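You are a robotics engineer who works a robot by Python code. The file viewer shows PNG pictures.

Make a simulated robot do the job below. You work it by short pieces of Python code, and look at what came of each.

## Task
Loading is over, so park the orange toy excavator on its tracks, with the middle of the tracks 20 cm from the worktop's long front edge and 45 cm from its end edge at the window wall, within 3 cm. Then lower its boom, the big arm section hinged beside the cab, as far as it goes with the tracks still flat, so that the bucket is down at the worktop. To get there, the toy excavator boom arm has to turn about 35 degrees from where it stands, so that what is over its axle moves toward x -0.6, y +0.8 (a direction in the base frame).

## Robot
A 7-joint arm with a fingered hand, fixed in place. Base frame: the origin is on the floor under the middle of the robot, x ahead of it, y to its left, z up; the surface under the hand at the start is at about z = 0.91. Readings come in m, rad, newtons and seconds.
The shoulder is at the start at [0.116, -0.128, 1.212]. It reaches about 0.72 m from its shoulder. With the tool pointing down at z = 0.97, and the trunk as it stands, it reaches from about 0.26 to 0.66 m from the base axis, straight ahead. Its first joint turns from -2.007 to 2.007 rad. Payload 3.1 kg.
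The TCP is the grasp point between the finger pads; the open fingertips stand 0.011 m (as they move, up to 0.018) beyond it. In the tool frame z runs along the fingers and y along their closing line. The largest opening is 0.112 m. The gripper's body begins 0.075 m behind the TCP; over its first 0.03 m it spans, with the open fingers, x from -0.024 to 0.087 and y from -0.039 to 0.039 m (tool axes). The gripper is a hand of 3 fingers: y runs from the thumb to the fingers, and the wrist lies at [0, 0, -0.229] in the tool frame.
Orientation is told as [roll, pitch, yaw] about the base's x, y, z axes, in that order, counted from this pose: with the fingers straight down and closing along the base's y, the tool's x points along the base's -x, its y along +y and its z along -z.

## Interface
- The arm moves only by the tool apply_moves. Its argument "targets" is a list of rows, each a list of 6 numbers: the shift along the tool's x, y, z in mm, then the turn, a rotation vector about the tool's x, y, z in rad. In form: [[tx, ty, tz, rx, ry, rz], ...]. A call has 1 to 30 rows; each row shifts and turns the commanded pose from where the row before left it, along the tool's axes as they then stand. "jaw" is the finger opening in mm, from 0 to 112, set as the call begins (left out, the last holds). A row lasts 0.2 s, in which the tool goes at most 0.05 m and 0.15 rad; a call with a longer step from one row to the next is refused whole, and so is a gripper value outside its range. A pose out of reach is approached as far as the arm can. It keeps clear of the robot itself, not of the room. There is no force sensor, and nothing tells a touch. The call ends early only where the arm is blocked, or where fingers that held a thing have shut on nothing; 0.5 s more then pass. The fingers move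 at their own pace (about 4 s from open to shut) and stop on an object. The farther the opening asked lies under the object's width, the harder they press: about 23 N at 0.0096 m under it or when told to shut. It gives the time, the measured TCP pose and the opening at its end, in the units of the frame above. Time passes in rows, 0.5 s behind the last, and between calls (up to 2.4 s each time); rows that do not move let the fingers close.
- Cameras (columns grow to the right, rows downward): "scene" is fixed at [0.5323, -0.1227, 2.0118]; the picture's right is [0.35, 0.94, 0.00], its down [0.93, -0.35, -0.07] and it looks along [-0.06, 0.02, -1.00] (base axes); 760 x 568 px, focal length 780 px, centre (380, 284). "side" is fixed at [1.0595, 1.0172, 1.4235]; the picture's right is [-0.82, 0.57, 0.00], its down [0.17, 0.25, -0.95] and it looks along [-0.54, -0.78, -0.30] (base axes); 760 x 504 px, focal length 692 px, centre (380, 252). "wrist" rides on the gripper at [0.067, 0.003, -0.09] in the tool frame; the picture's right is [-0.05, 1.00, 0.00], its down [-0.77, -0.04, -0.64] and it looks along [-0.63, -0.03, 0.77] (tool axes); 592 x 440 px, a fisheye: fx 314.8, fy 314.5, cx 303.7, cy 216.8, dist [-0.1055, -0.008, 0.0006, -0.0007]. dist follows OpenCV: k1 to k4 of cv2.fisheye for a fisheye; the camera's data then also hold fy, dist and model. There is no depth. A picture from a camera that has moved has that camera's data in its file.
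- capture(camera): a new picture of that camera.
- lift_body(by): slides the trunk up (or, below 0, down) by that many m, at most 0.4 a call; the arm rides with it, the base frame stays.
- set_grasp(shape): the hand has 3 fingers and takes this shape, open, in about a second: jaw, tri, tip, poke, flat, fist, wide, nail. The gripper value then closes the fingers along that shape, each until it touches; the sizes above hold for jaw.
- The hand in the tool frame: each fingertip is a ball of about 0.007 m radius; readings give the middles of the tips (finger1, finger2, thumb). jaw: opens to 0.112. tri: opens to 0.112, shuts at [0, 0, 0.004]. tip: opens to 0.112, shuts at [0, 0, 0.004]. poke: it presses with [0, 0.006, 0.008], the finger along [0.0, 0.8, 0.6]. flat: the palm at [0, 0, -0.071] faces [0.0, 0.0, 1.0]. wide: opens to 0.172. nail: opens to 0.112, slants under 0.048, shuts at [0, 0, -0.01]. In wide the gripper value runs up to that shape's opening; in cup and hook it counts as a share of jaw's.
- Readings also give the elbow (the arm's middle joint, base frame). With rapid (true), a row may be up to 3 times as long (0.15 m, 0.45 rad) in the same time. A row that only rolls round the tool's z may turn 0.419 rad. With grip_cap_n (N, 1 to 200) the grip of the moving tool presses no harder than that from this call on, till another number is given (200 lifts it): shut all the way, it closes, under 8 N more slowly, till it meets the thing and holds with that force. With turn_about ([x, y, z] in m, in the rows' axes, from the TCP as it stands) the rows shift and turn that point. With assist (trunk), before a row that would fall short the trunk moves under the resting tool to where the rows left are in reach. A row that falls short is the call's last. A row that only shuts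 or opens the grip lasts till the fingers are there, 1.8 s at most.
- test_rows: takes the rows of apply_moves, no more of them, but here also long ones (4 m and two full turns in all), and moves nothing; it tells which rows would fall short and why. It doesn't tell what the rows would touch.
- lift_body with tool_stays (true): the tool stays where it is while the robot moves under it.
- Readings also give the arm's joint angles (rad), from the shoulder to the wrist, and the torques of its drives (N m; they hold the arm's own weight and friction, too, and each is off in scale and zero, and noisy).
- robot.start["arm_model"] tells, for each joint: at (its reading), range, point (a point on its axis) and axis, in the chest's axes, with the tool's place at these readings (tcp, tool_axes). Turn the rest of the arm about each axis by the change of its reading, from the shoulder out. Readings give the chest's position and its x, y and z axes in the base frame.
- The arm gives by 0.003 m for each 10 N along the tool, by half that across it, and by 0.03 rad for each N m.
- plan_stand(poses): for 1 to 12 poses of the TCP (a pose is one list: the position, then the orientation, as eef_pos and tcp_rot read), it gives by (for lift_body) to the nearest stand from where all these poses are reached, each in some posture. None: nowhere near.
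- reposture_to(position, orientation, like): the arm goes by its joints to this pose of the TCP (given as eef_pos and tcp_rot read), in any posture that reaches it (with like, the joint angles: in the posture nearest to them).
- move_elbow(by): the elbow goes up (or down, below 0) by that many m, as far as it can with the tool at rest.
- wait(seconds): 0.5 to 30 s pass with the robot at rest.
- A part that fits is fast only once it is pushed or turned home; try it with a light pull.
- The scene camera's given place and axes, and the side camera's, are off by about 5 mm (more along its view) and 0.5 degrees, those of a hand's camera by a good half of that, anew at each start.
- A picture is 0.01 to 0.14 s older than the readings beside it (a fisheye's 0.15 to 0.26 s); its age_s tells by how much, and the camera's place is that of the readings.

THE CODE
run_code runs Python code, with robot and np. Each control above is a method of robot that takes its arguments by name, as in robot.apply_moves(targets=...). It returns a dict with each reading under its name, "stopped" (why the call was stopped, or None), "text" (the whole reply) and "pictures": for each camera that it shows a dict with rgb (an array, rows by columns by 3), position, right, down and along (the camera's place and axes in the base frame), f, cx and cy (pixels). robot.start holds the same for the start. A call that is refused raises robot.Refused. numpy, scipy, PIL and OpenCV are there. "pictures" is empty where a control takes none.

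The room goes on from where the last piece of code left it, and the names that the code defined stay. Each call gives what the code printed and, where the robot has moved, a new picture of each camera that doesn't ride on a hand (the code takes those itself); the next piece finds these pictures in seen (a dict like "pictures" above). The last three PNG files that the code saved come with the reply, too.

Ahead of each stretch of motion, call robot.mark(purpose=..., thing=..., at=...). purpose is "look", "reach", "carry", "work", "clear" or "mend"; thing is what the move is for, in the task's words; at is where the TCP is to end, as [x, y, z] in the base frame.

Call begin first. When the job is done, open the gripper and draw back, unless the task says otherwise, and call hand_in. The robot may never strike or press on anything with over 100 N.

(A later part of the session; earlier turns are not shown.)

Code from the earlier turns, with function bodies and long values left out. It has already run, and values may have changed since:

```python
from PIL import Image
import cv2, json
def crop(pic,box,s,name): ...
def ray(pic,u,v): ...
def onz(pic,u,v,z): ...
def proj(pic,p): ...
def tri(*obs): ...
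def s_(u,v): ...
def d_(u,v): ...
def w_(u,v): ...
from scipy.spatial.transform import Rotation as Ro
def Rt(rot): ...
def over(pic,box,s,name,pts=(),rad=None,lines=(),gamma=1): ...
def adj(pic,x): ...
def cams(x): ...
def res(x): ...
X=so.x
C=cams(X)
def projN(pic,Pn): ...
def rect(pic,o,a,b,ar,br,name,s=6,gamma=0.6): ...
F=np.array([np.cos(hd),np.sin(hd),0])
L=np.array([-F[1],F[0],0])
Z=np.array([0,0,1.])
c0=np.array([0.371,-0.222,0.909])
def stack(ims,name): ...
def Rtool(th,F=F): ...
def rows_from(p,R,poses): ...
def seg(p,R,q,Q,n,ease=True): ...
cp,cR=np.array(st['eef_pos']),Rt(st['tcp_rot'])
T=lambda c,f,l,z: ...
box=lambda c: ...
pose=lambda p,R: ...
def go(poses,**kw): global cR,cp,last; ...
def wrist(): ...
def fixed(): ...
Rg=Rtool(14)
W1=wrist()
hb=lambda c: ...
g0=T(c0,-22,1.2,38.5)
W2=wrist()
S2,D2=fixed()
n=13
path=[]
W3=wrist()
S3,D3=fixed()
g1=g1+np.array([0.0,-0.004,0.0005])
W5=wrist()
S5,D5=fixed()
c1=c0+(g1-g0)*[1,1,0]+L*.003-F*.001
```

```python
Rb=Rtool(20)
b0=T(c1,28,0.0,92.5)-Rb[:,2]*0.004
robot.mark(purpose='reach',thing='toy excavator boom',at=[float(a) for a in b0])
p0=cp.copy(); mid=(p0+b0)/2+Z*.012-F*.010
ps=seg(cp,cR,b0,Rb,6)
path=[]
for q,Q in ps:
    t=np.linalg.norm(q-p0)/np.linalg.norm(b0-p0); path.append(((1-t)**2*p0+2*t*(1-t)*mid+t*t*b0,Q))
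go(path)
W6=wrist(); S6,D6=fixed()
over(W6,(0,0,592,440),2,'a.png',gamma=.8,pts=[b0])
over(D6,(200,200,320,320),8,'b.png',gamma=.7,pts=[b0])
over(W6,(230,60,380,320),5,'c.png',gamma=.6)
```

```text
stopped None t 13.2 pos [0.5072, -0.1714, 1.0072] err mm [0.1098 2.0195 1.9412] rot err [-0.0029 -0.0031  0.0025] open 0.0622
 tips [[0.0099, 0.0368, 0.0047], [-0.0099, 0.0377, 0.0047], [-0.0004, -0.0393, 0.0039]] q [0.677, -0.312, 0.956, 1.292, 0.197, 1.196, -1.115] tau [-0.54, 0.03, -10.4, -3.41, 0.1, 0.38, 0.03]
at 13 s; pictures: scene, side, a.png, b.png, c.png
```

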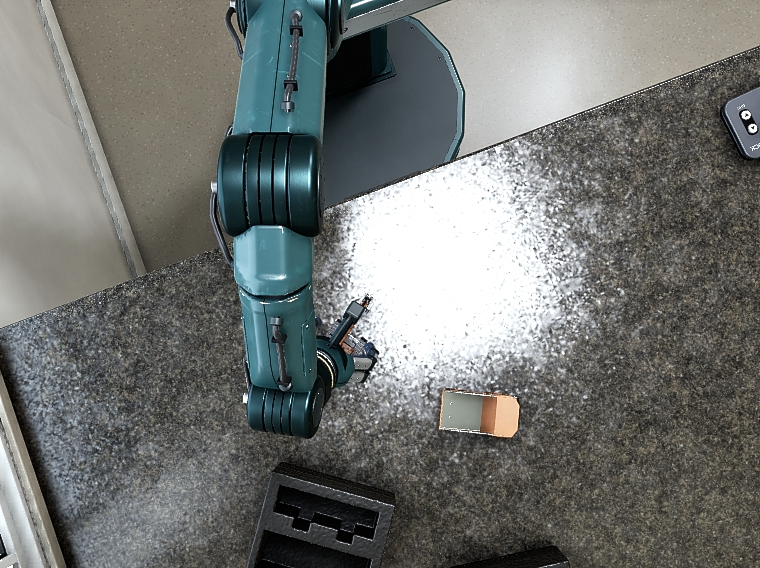

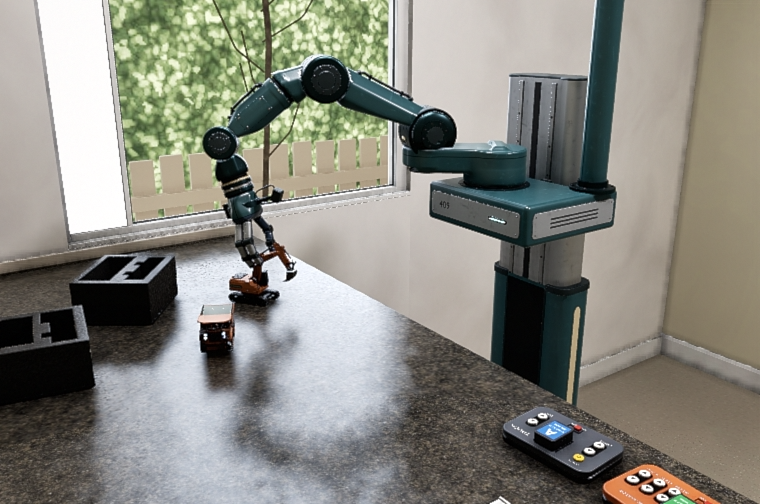

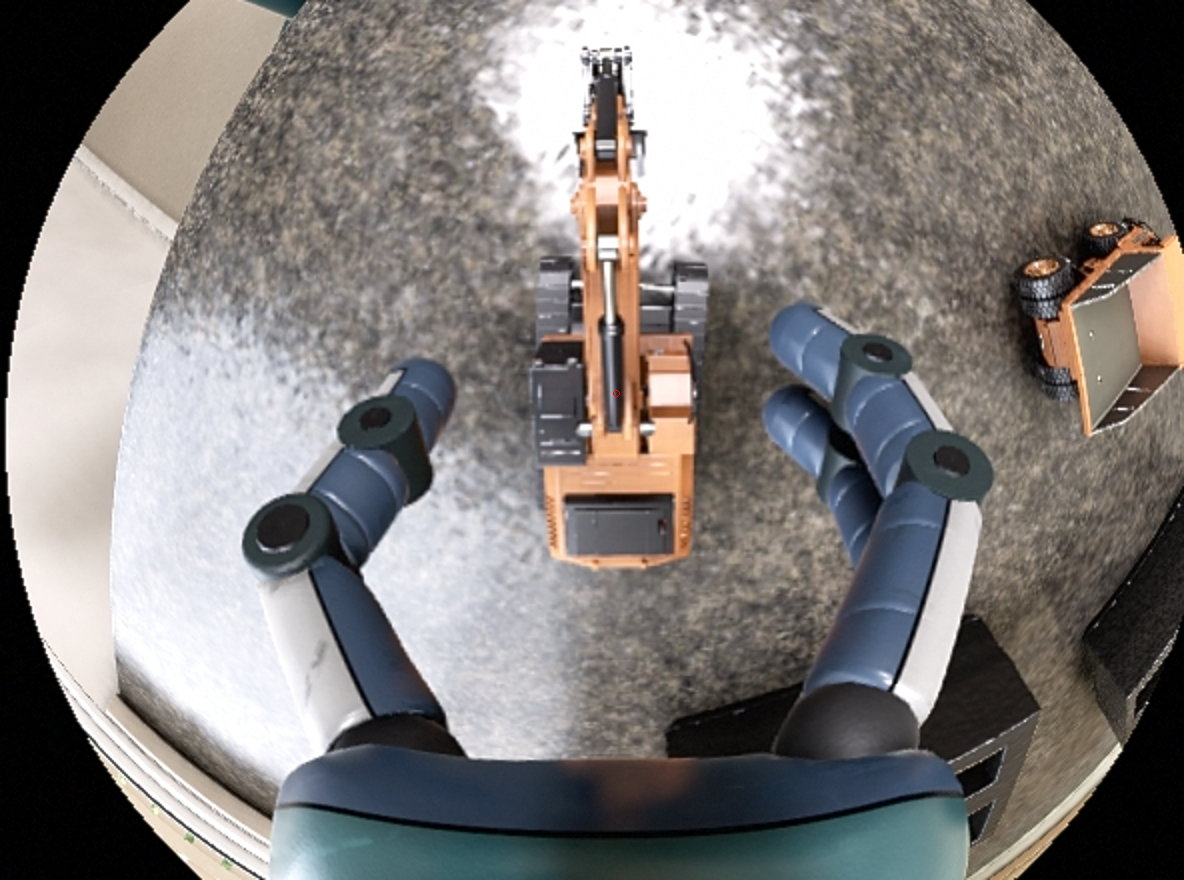

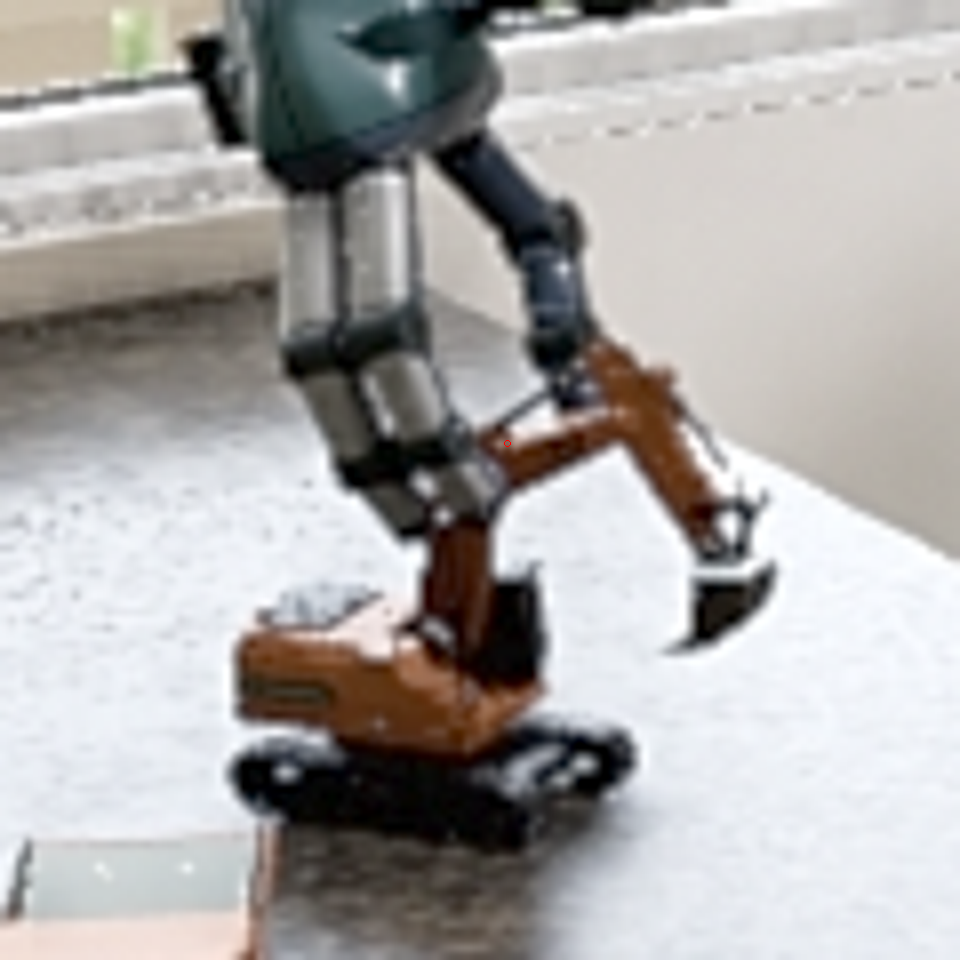

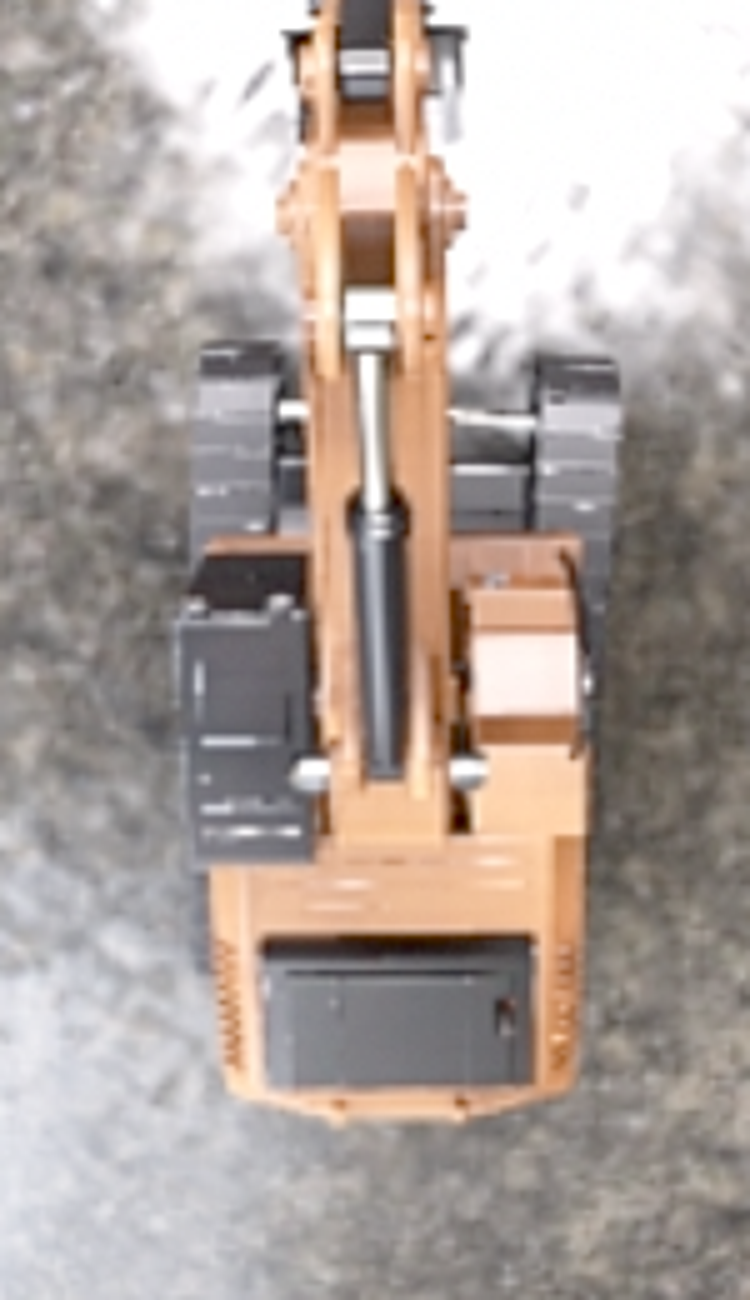

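```python
def loc(p,c=None):
    c=c1 if c is None else c
    q=(np.array(p)-c)*1000; return np.round([q@F,q@L,q[2]],1)
a5=lambda u,v:(W5,u/2-.5,v/2-.5); a6=lambda u,v:(W6,230+u/5-.5,60+v/5-.5); d6=lambda u,v:(D6,200+u/8-.5,200+v/8-.5)
for k,o in {'pinR':(a5(655,272),a6(488,773)),'pinL':(a5(505,278),a6(291,773)),'cyl base':(a5(561,234),a6(385,778)),
 'grilleRL':(a5(513,515),a6(268,1088)),'grilleRR':(a5(686,512),a6(531,1083)),'box FR':(a5(712,195),a6(572,590)),'deck FR':(a5(712,171),a6(583,536)),
 'cab RL':(a5(454,363),a6(196,862)),'stick top':(a6(368,315),d6(603,358)),'stick pin':(a6(465,208),d6(630,410)),'link':((W6,303,26),d6(765,495))}.items():
    p,e=tri(*o); print(k,loc(p),e)
print('tcp',loc(last['eef_pos']))
def avg(cam,n=6):
    ps=[robot.capture(camera=cam)['pictures'][cam] for i in range(n)]
    q=dict(ps[0]); q['rgb']=np.mean([p['rgb'] for p in ps],0).round().astype('u1')
    return adj(q,{'scene':X[:6],'side':X[6:12],'wrist':X[12:18]}[cam])
D6=avg('side')
rect(D6,c1-L*.005,F,Z,(-30,110),(0,130),'a.png',8,gamma=.45)
over(W5,(280,70,380,190),8,'b.png',gamma=.45)
stack([rect(C['D'],c0-L*.004,F,Z,(-30,50),(20,90),None,8,gamma=.45),rect(D2,c0-L*.001,F,Z,(-30,50),(20,90),None,8,gamma=.45)],'c.png')
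```

```text
pinR [ 6.4 -9.4 59.9] [0.0006, 0.0006]
pinL [ 6.6 11.5 58.6] [0.0003, 0.0003]
cyl base [15.   0.9 84.5] [0.0002, 0.0002]
grilleRL [-38.5  17.2  47.9] [0.0015, 0.0015]
grilleRR [ 15.3  -6.7 137.1] [0.0005, 0.0005]
box FR [ 16.2 -22.8  21.9] [0.0013, 0.0013]
deck FR [ 21.1 -25.   11.4] [0.0008, 0.0008]
cab RL [-10.1  24.9  43. ] [0.0011, 0.0011]
stick top [ 54.5  -0.3 121. ] [0.001, 0.001]
stick pin [ 62.3  -5.8 110.2] [0.0005, 0.0005]
link [95.1 -0.9 90.4] [0.0004, 0.0004]
tcp [28.2 -1.3 98.2]
at 13 s; pictures: a.png, b.png, c.png
```

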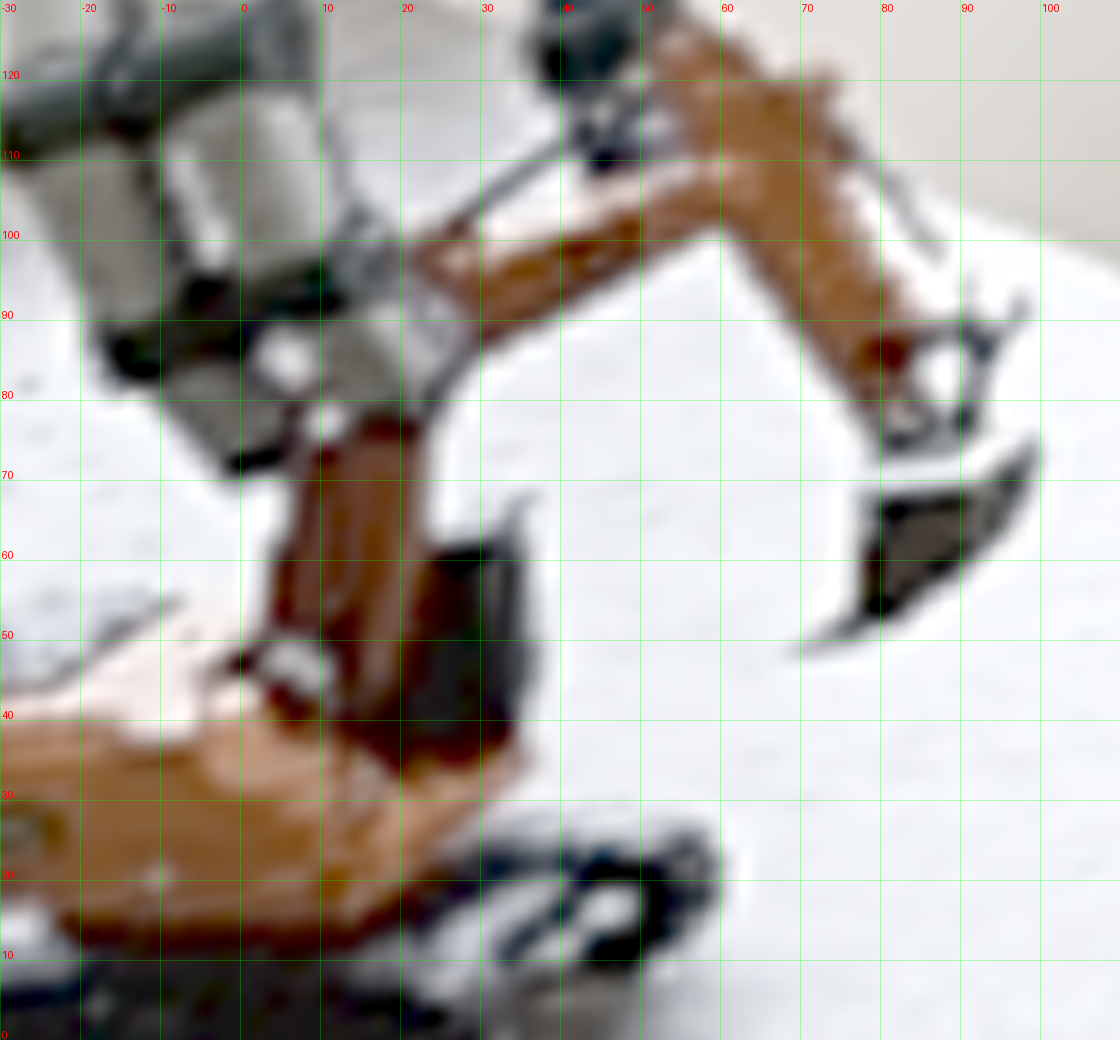

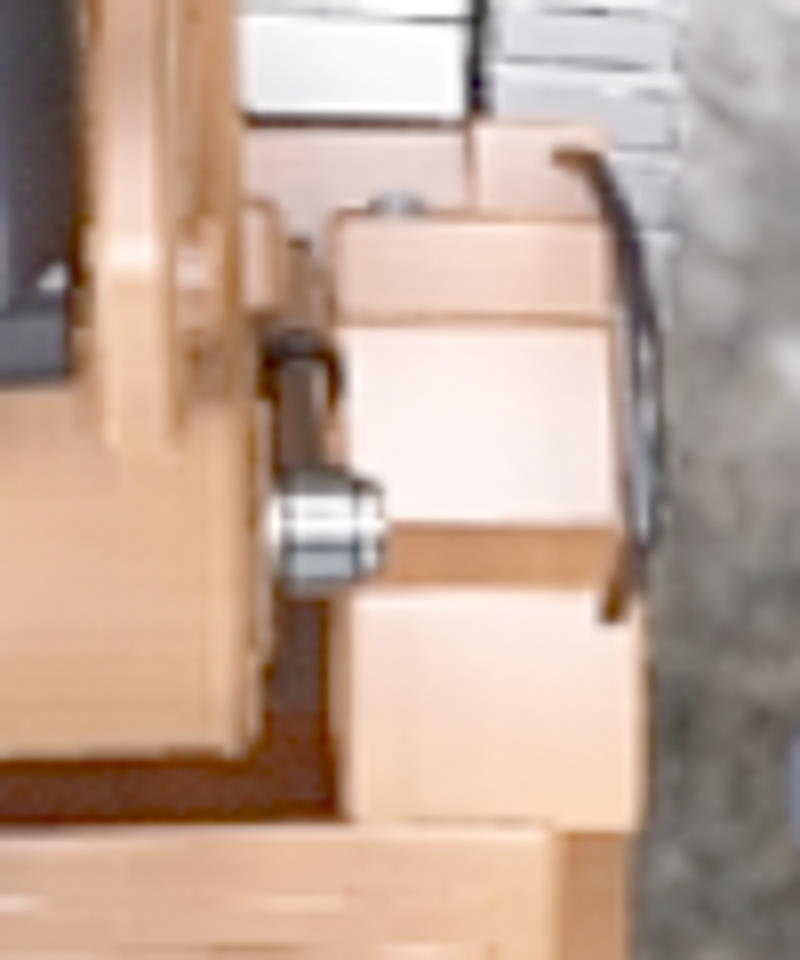

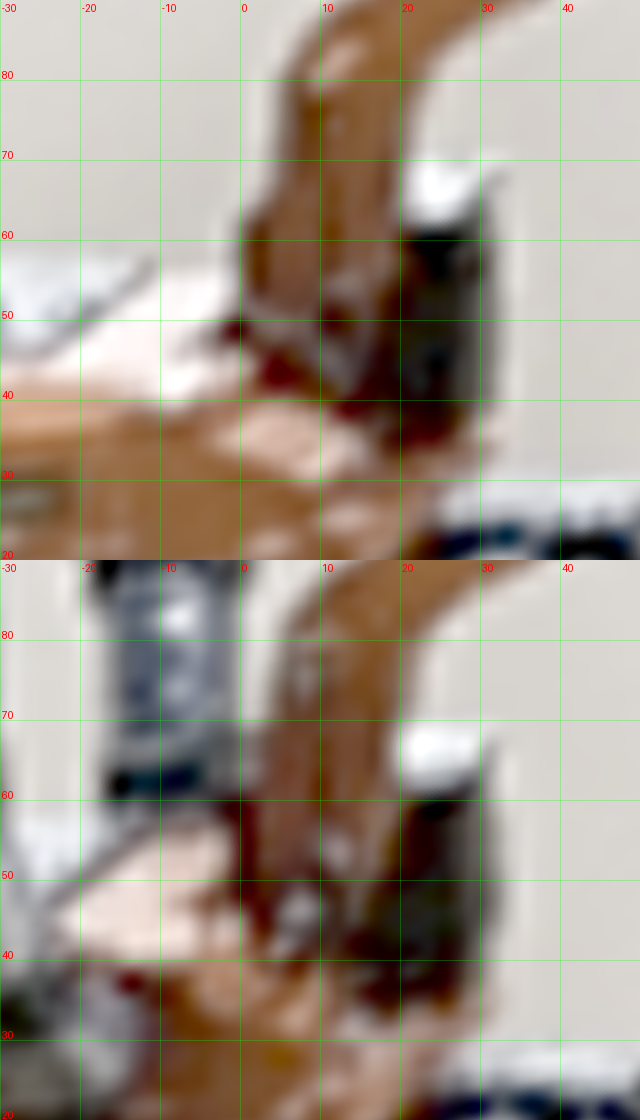

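```python
def tipsw(r): return [np.array(r['eef_pos'])+Rt(r['tcp_rot'])@np.array(t) for t in r['fingertips']]
shut=[np.array(last['eef_pos'])+Rt(last['tcp_rot'])@np.array(t) for t in [(.01,.005,.004),(-.01,.005,.004),(0,.005,.004)]]
over(D6,(230,230,310,310),12,'a.png',gamma=.6,pts=tipsw(last),rad=.007,lines=[shut])
over(W6,(180,100,430,280),5,'b.png',gamma=.7,pts=tipsw(last),rad=.007,lines=[shut,[T(c1,95,0,90),T(c1,55,0,124),T(c1,22,0,99),T(c1,-30,0,51),T(c1,-48,0,44)]])
```

```text
at 13 s; pictures: a.png, b.png
```

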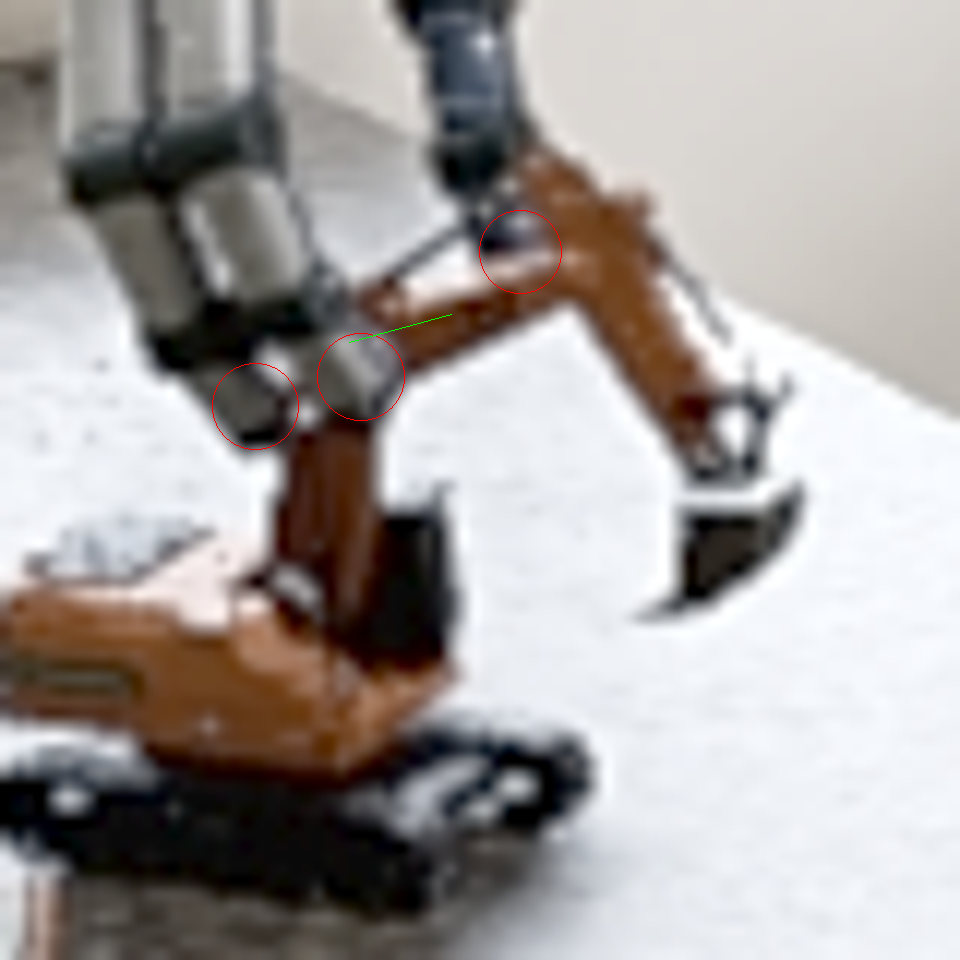

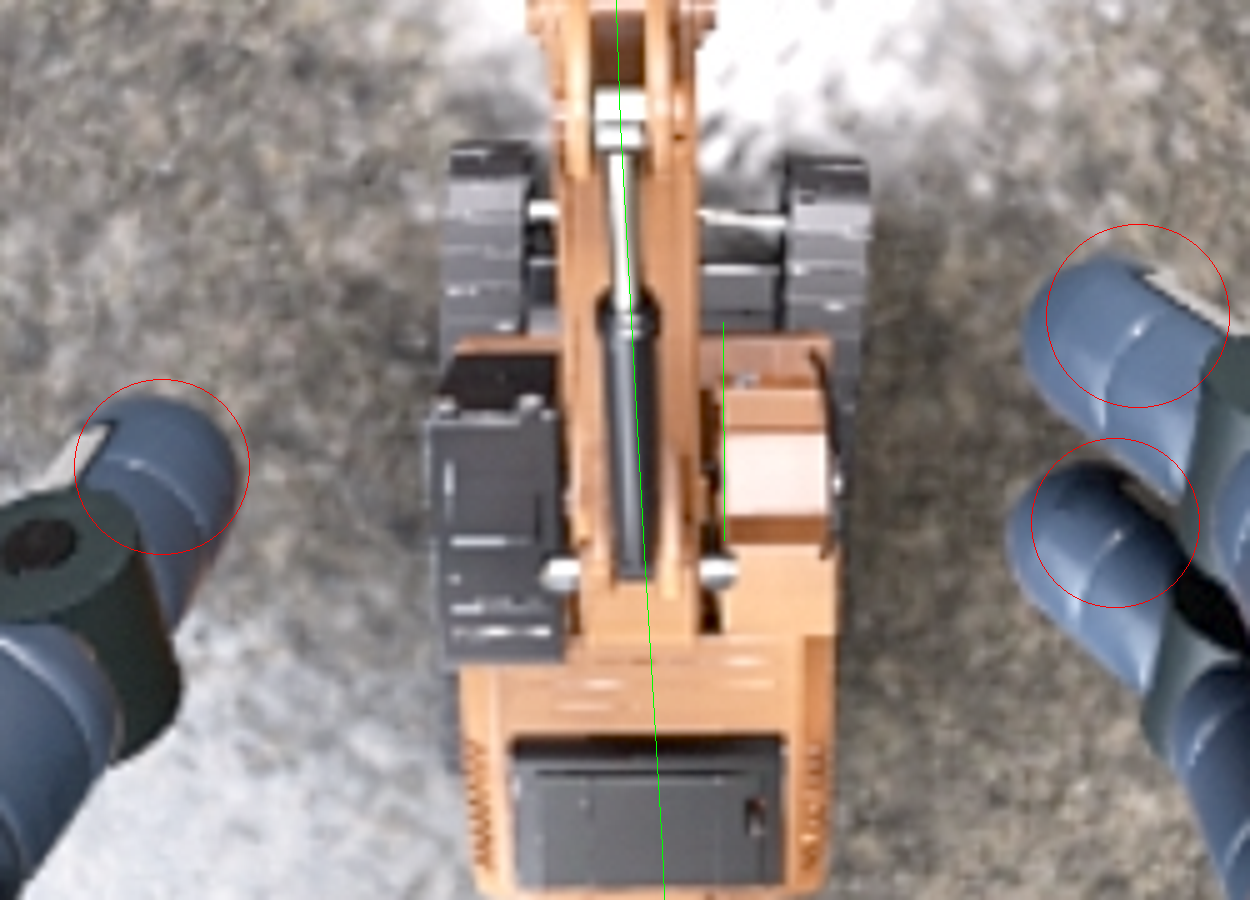

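```python
b0=cp+Rb[:,2]*0.0035+Rb[:,1]*0.0008
robot.mark(purpose='reach',thing='toy excavator boom',at=[float(a) for a in b0])
go([(b0,Rb)]+[(b0,Rb)]*10,jaw=0,grip_cap_n=11)
W7=avg('wrist',3); D7=avg('side')
over(D7,(220,220,310,310),11,'a.png',gamma=.6)
over(W7,(180,10,430,300),4,'b.png',gamma=.7)
print(loc(last['eef_pos']))
```

```text
stopped None t 15.9 pos [0.5086, -0.1703, 1.0041] err mm [1.5981 1.6824 2.1302] rot err [-0.0026 -0.0001  0.0016] open 0.0021
 tips [[0.0103, 0.009, 0.0051], [-0.0097, 0.0087, 0.0047], [-0.0003, -0.0089, 0.0039]] q [0.675, -0.312, 0.967, 1.29, 0.199, 1.189, -1.115] tau [0.4, -0.18, -10.98, -2.96, 0.15, 0.13, 0.0]
[28.2 -3.1 95.1]
at 16 s; pictures: scene, side, a.png, b.png
```

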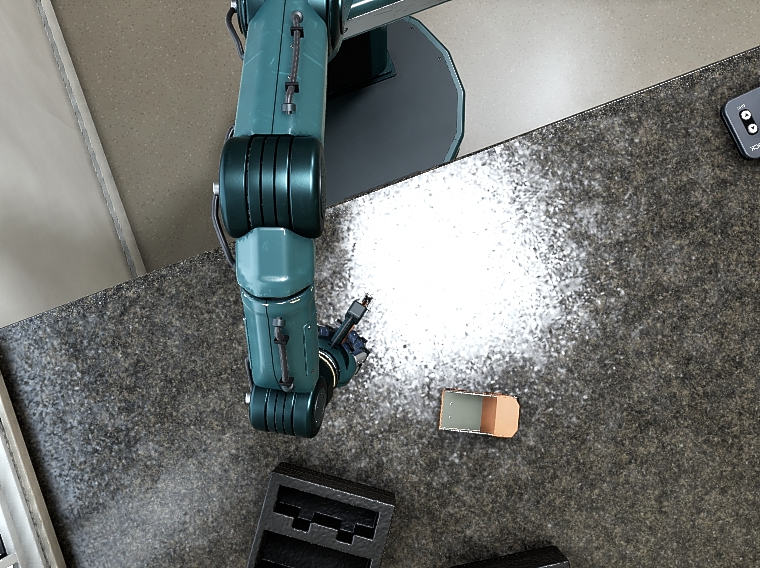

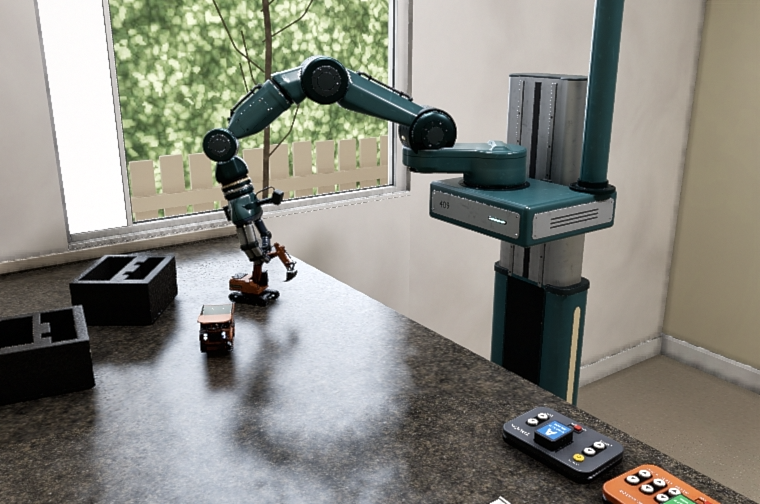

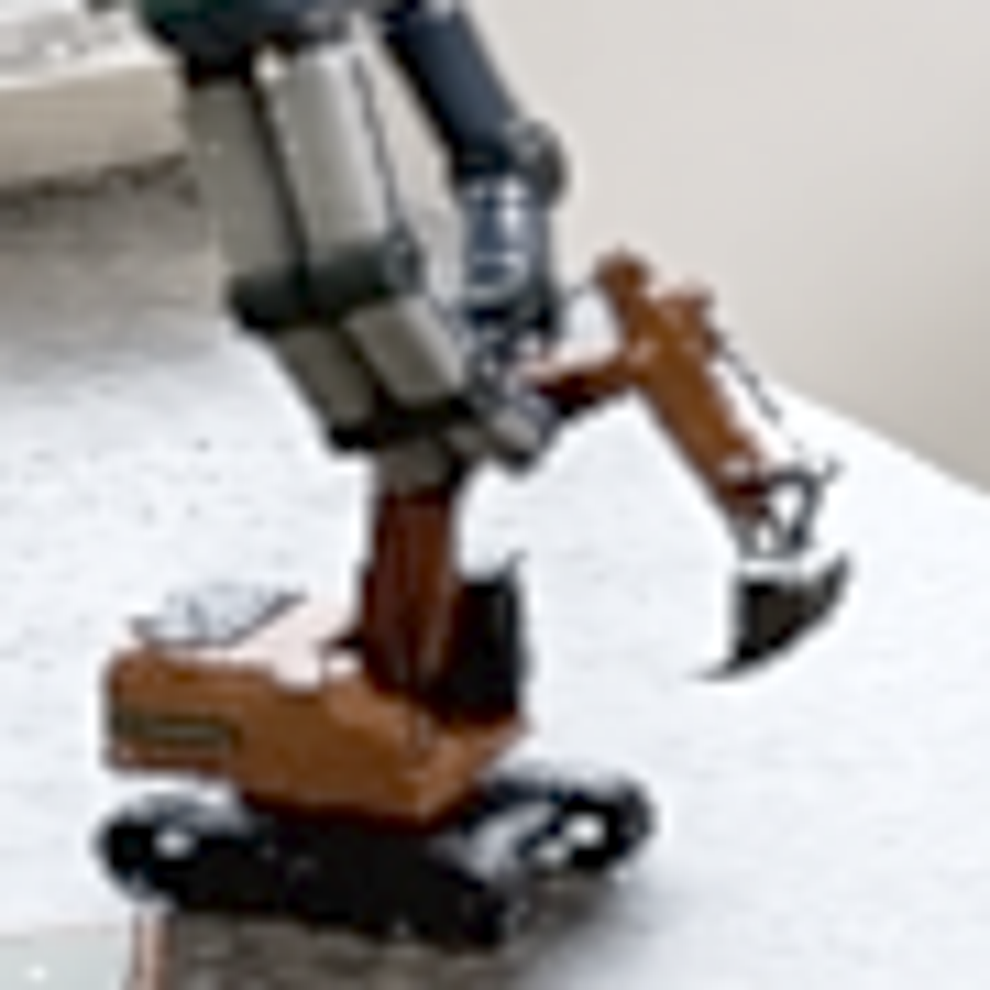

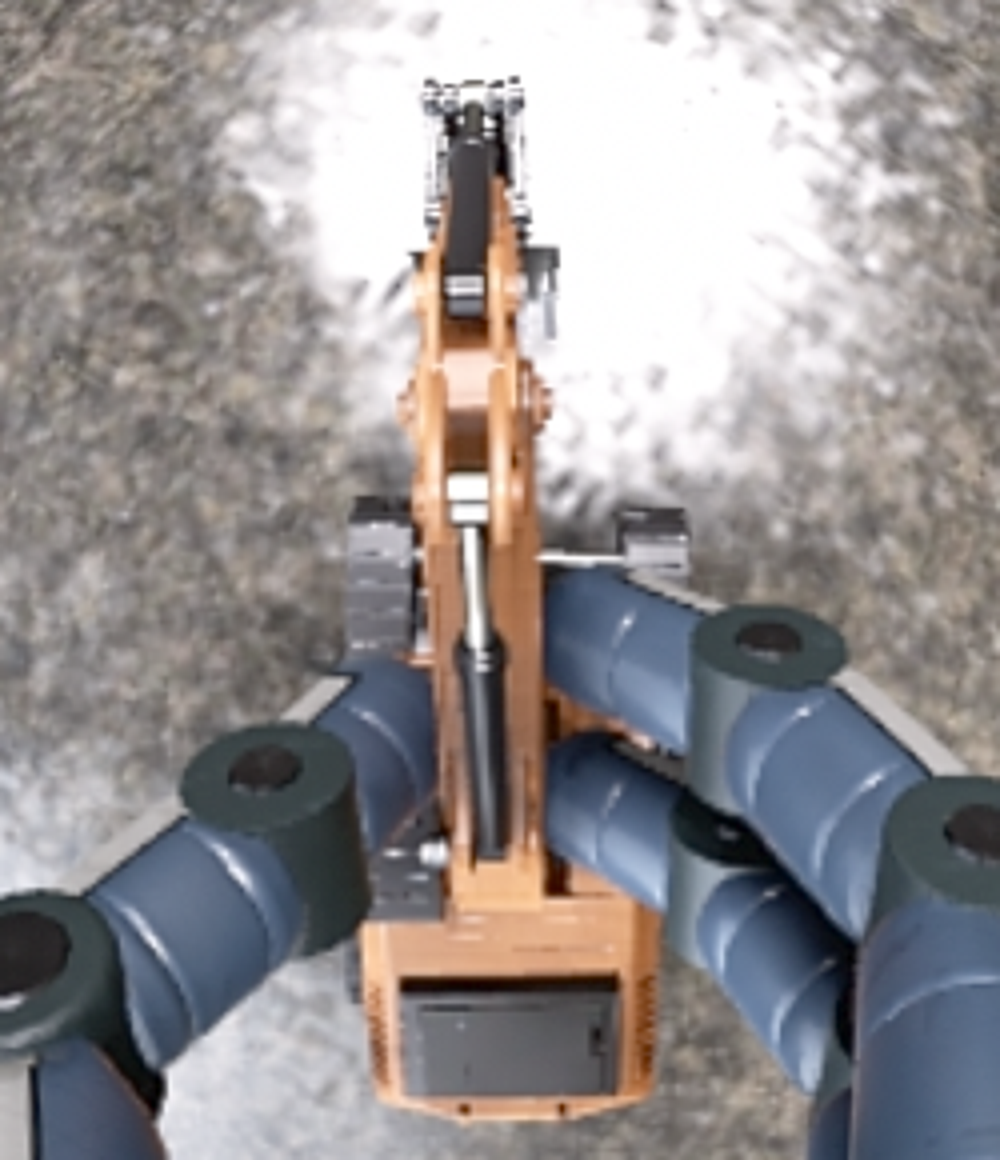

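```python
off=np.array(last['eef_pos'])-cp
def arc(piv,deg,n,extra=np.zeros(3)):
    out=[]
    for i in range(1,n+1):
        s=i/n; s=.5*s+.5*(3*s*s-2*s**3)
        Q=Ro.from_rotvec(L*np.radians(deg)*s).as_matrix()
        out.append((piv+Q@(cp-piv)+extra*s,Q@cR))
    return out
piv=T(c1,3,0,34)-off
end=arc(piv,36,1)[0][0]; print(loc(end))
robot.mark(purpose='work',thing='toy excavator boom',at=[float(a) for a in end])
r7=last
go(arc(piv,16,7)); r8=last
W8=avg('wrist',3); D8=avg('side')
stack([rect(D7,c1-L*.005,F,Z,(-70,130),(-20,130),None,5,gamma=.6),rect(D8,c1-L*.005,F,Z,(-70,130),(-20,130),None,5,gamma=.6)],'a.png')
over(W8,(180,10,430,300),4,'b.png',gamma=.7)
print(loc(last['eef_pos']))
```

```text
[58.9 -0.8 66.5]
stopped None t 18.4 pos [0.497, -0.1593, 0.993] err mm [-0.3941  0.0572  0.3431] rot err [-0.0032 -0.0018  0.0027] open 0.0015
 tips [[0.0103, 0.009, 0.0051], [-0.0099, 0.0093, 0.0047], [-0.0003, -0.0089, 0.0039]] q [0.763, -0.546, 0.752, 1.726, 0.073, 0.714, -0.922] tau [0.58, 0.23, -8.68, -2.9, -0.08, -0.01, -0.01]
[44.  -0.5 84. ]
at 19 s; pictures: scene, side, a.png, b.png
```

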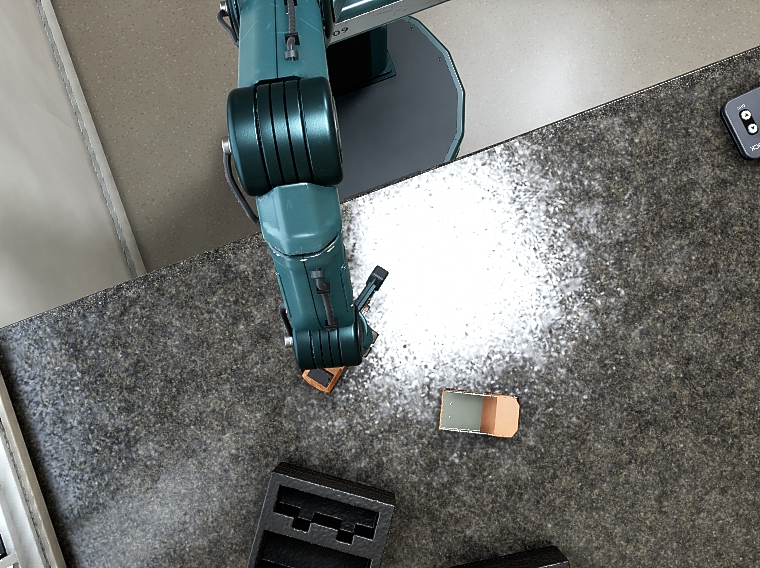

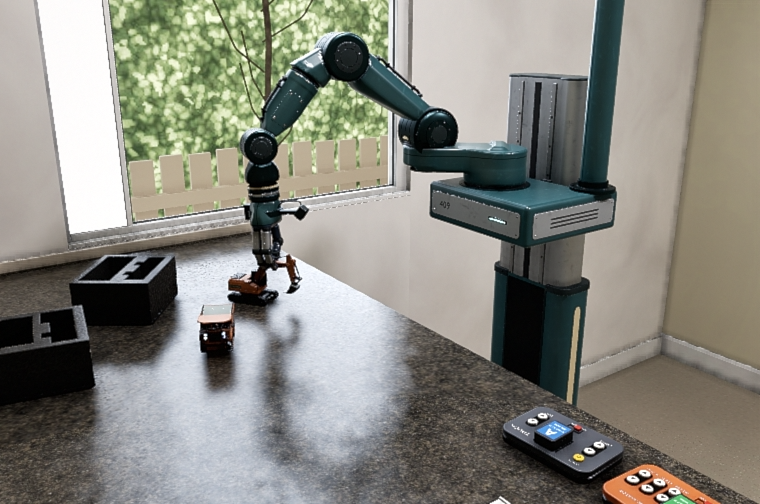

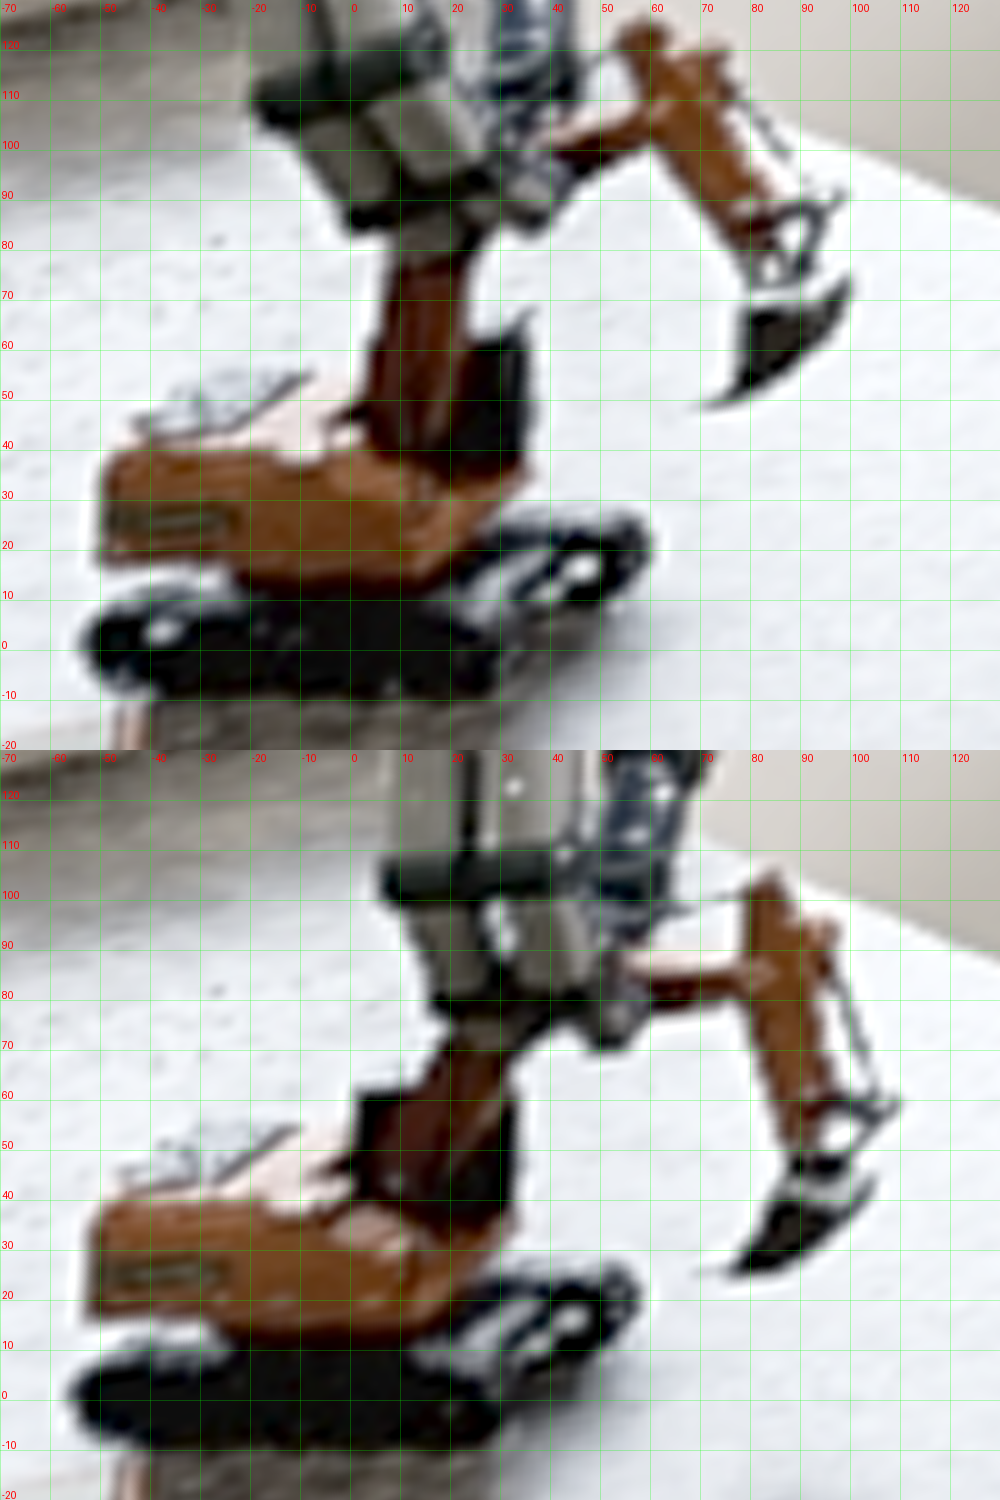

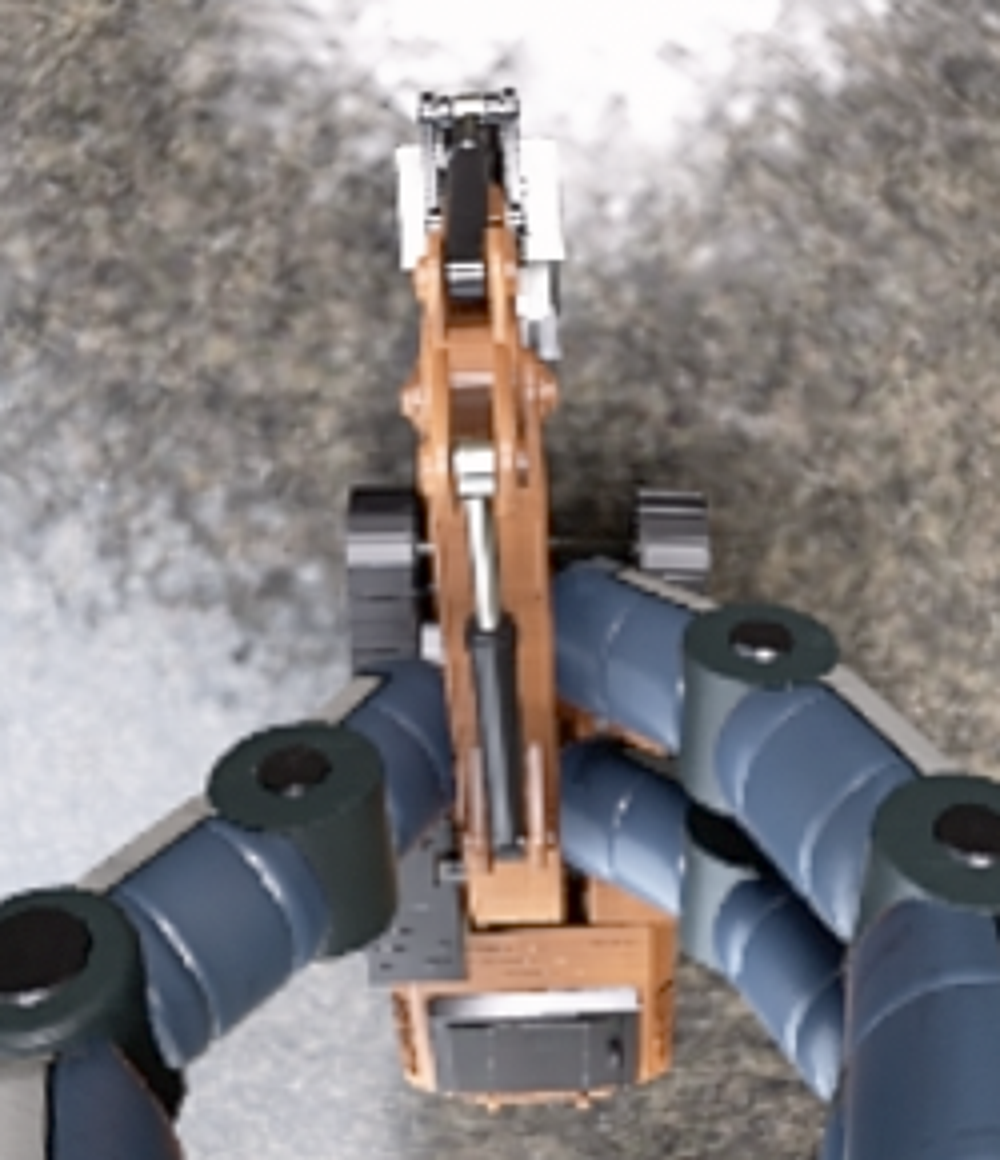

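```python
off=np.array(last['eef_pos'])-cp
piv=T(c1,3.5,0,30)-off
go(arc(piv,15,7)); r9=last
W9=avg('wrist',3); D9=avg('side')
stack([rect(D8,c1-L*.005,F,Z,(-70,130),(-20,110),None,5,gamma=.6),rect(D9,c1-L*.005,F,Z,(-70,130),(-20,110),None,5,gamma=.6)],'a.png')
over(W9,(180,10,430,300),4,'b.png',gamma=.7)
over(D9,(220,245,320,325),10,'c.png',gamma=1)
print(loc(last['eef_pos']))
```

```text
stopped None t 20.5 pos [0.4891, -0.1506, 0.9809] err mm [-0.6655 -1.2671  0.5597] rot err [-0.0005 -0.      0.0027] open 0.0012
 tips [[0.0103, 0.009, 0.0051], [-0.0099, 0.0093, 0.0047], [-0.0003, -0.0089, 0.0039]] q [0.731, -0.658, 0.658, 2.044, -0.44, 0.339, -0.314] tau [0.01, -0.33, -8.44, -1.98, -0.05, 0.05, 0.01]
[55.7  0.5 71.9]
at 20 s; pictures: scene, side, a.png, b.png, c.png
```

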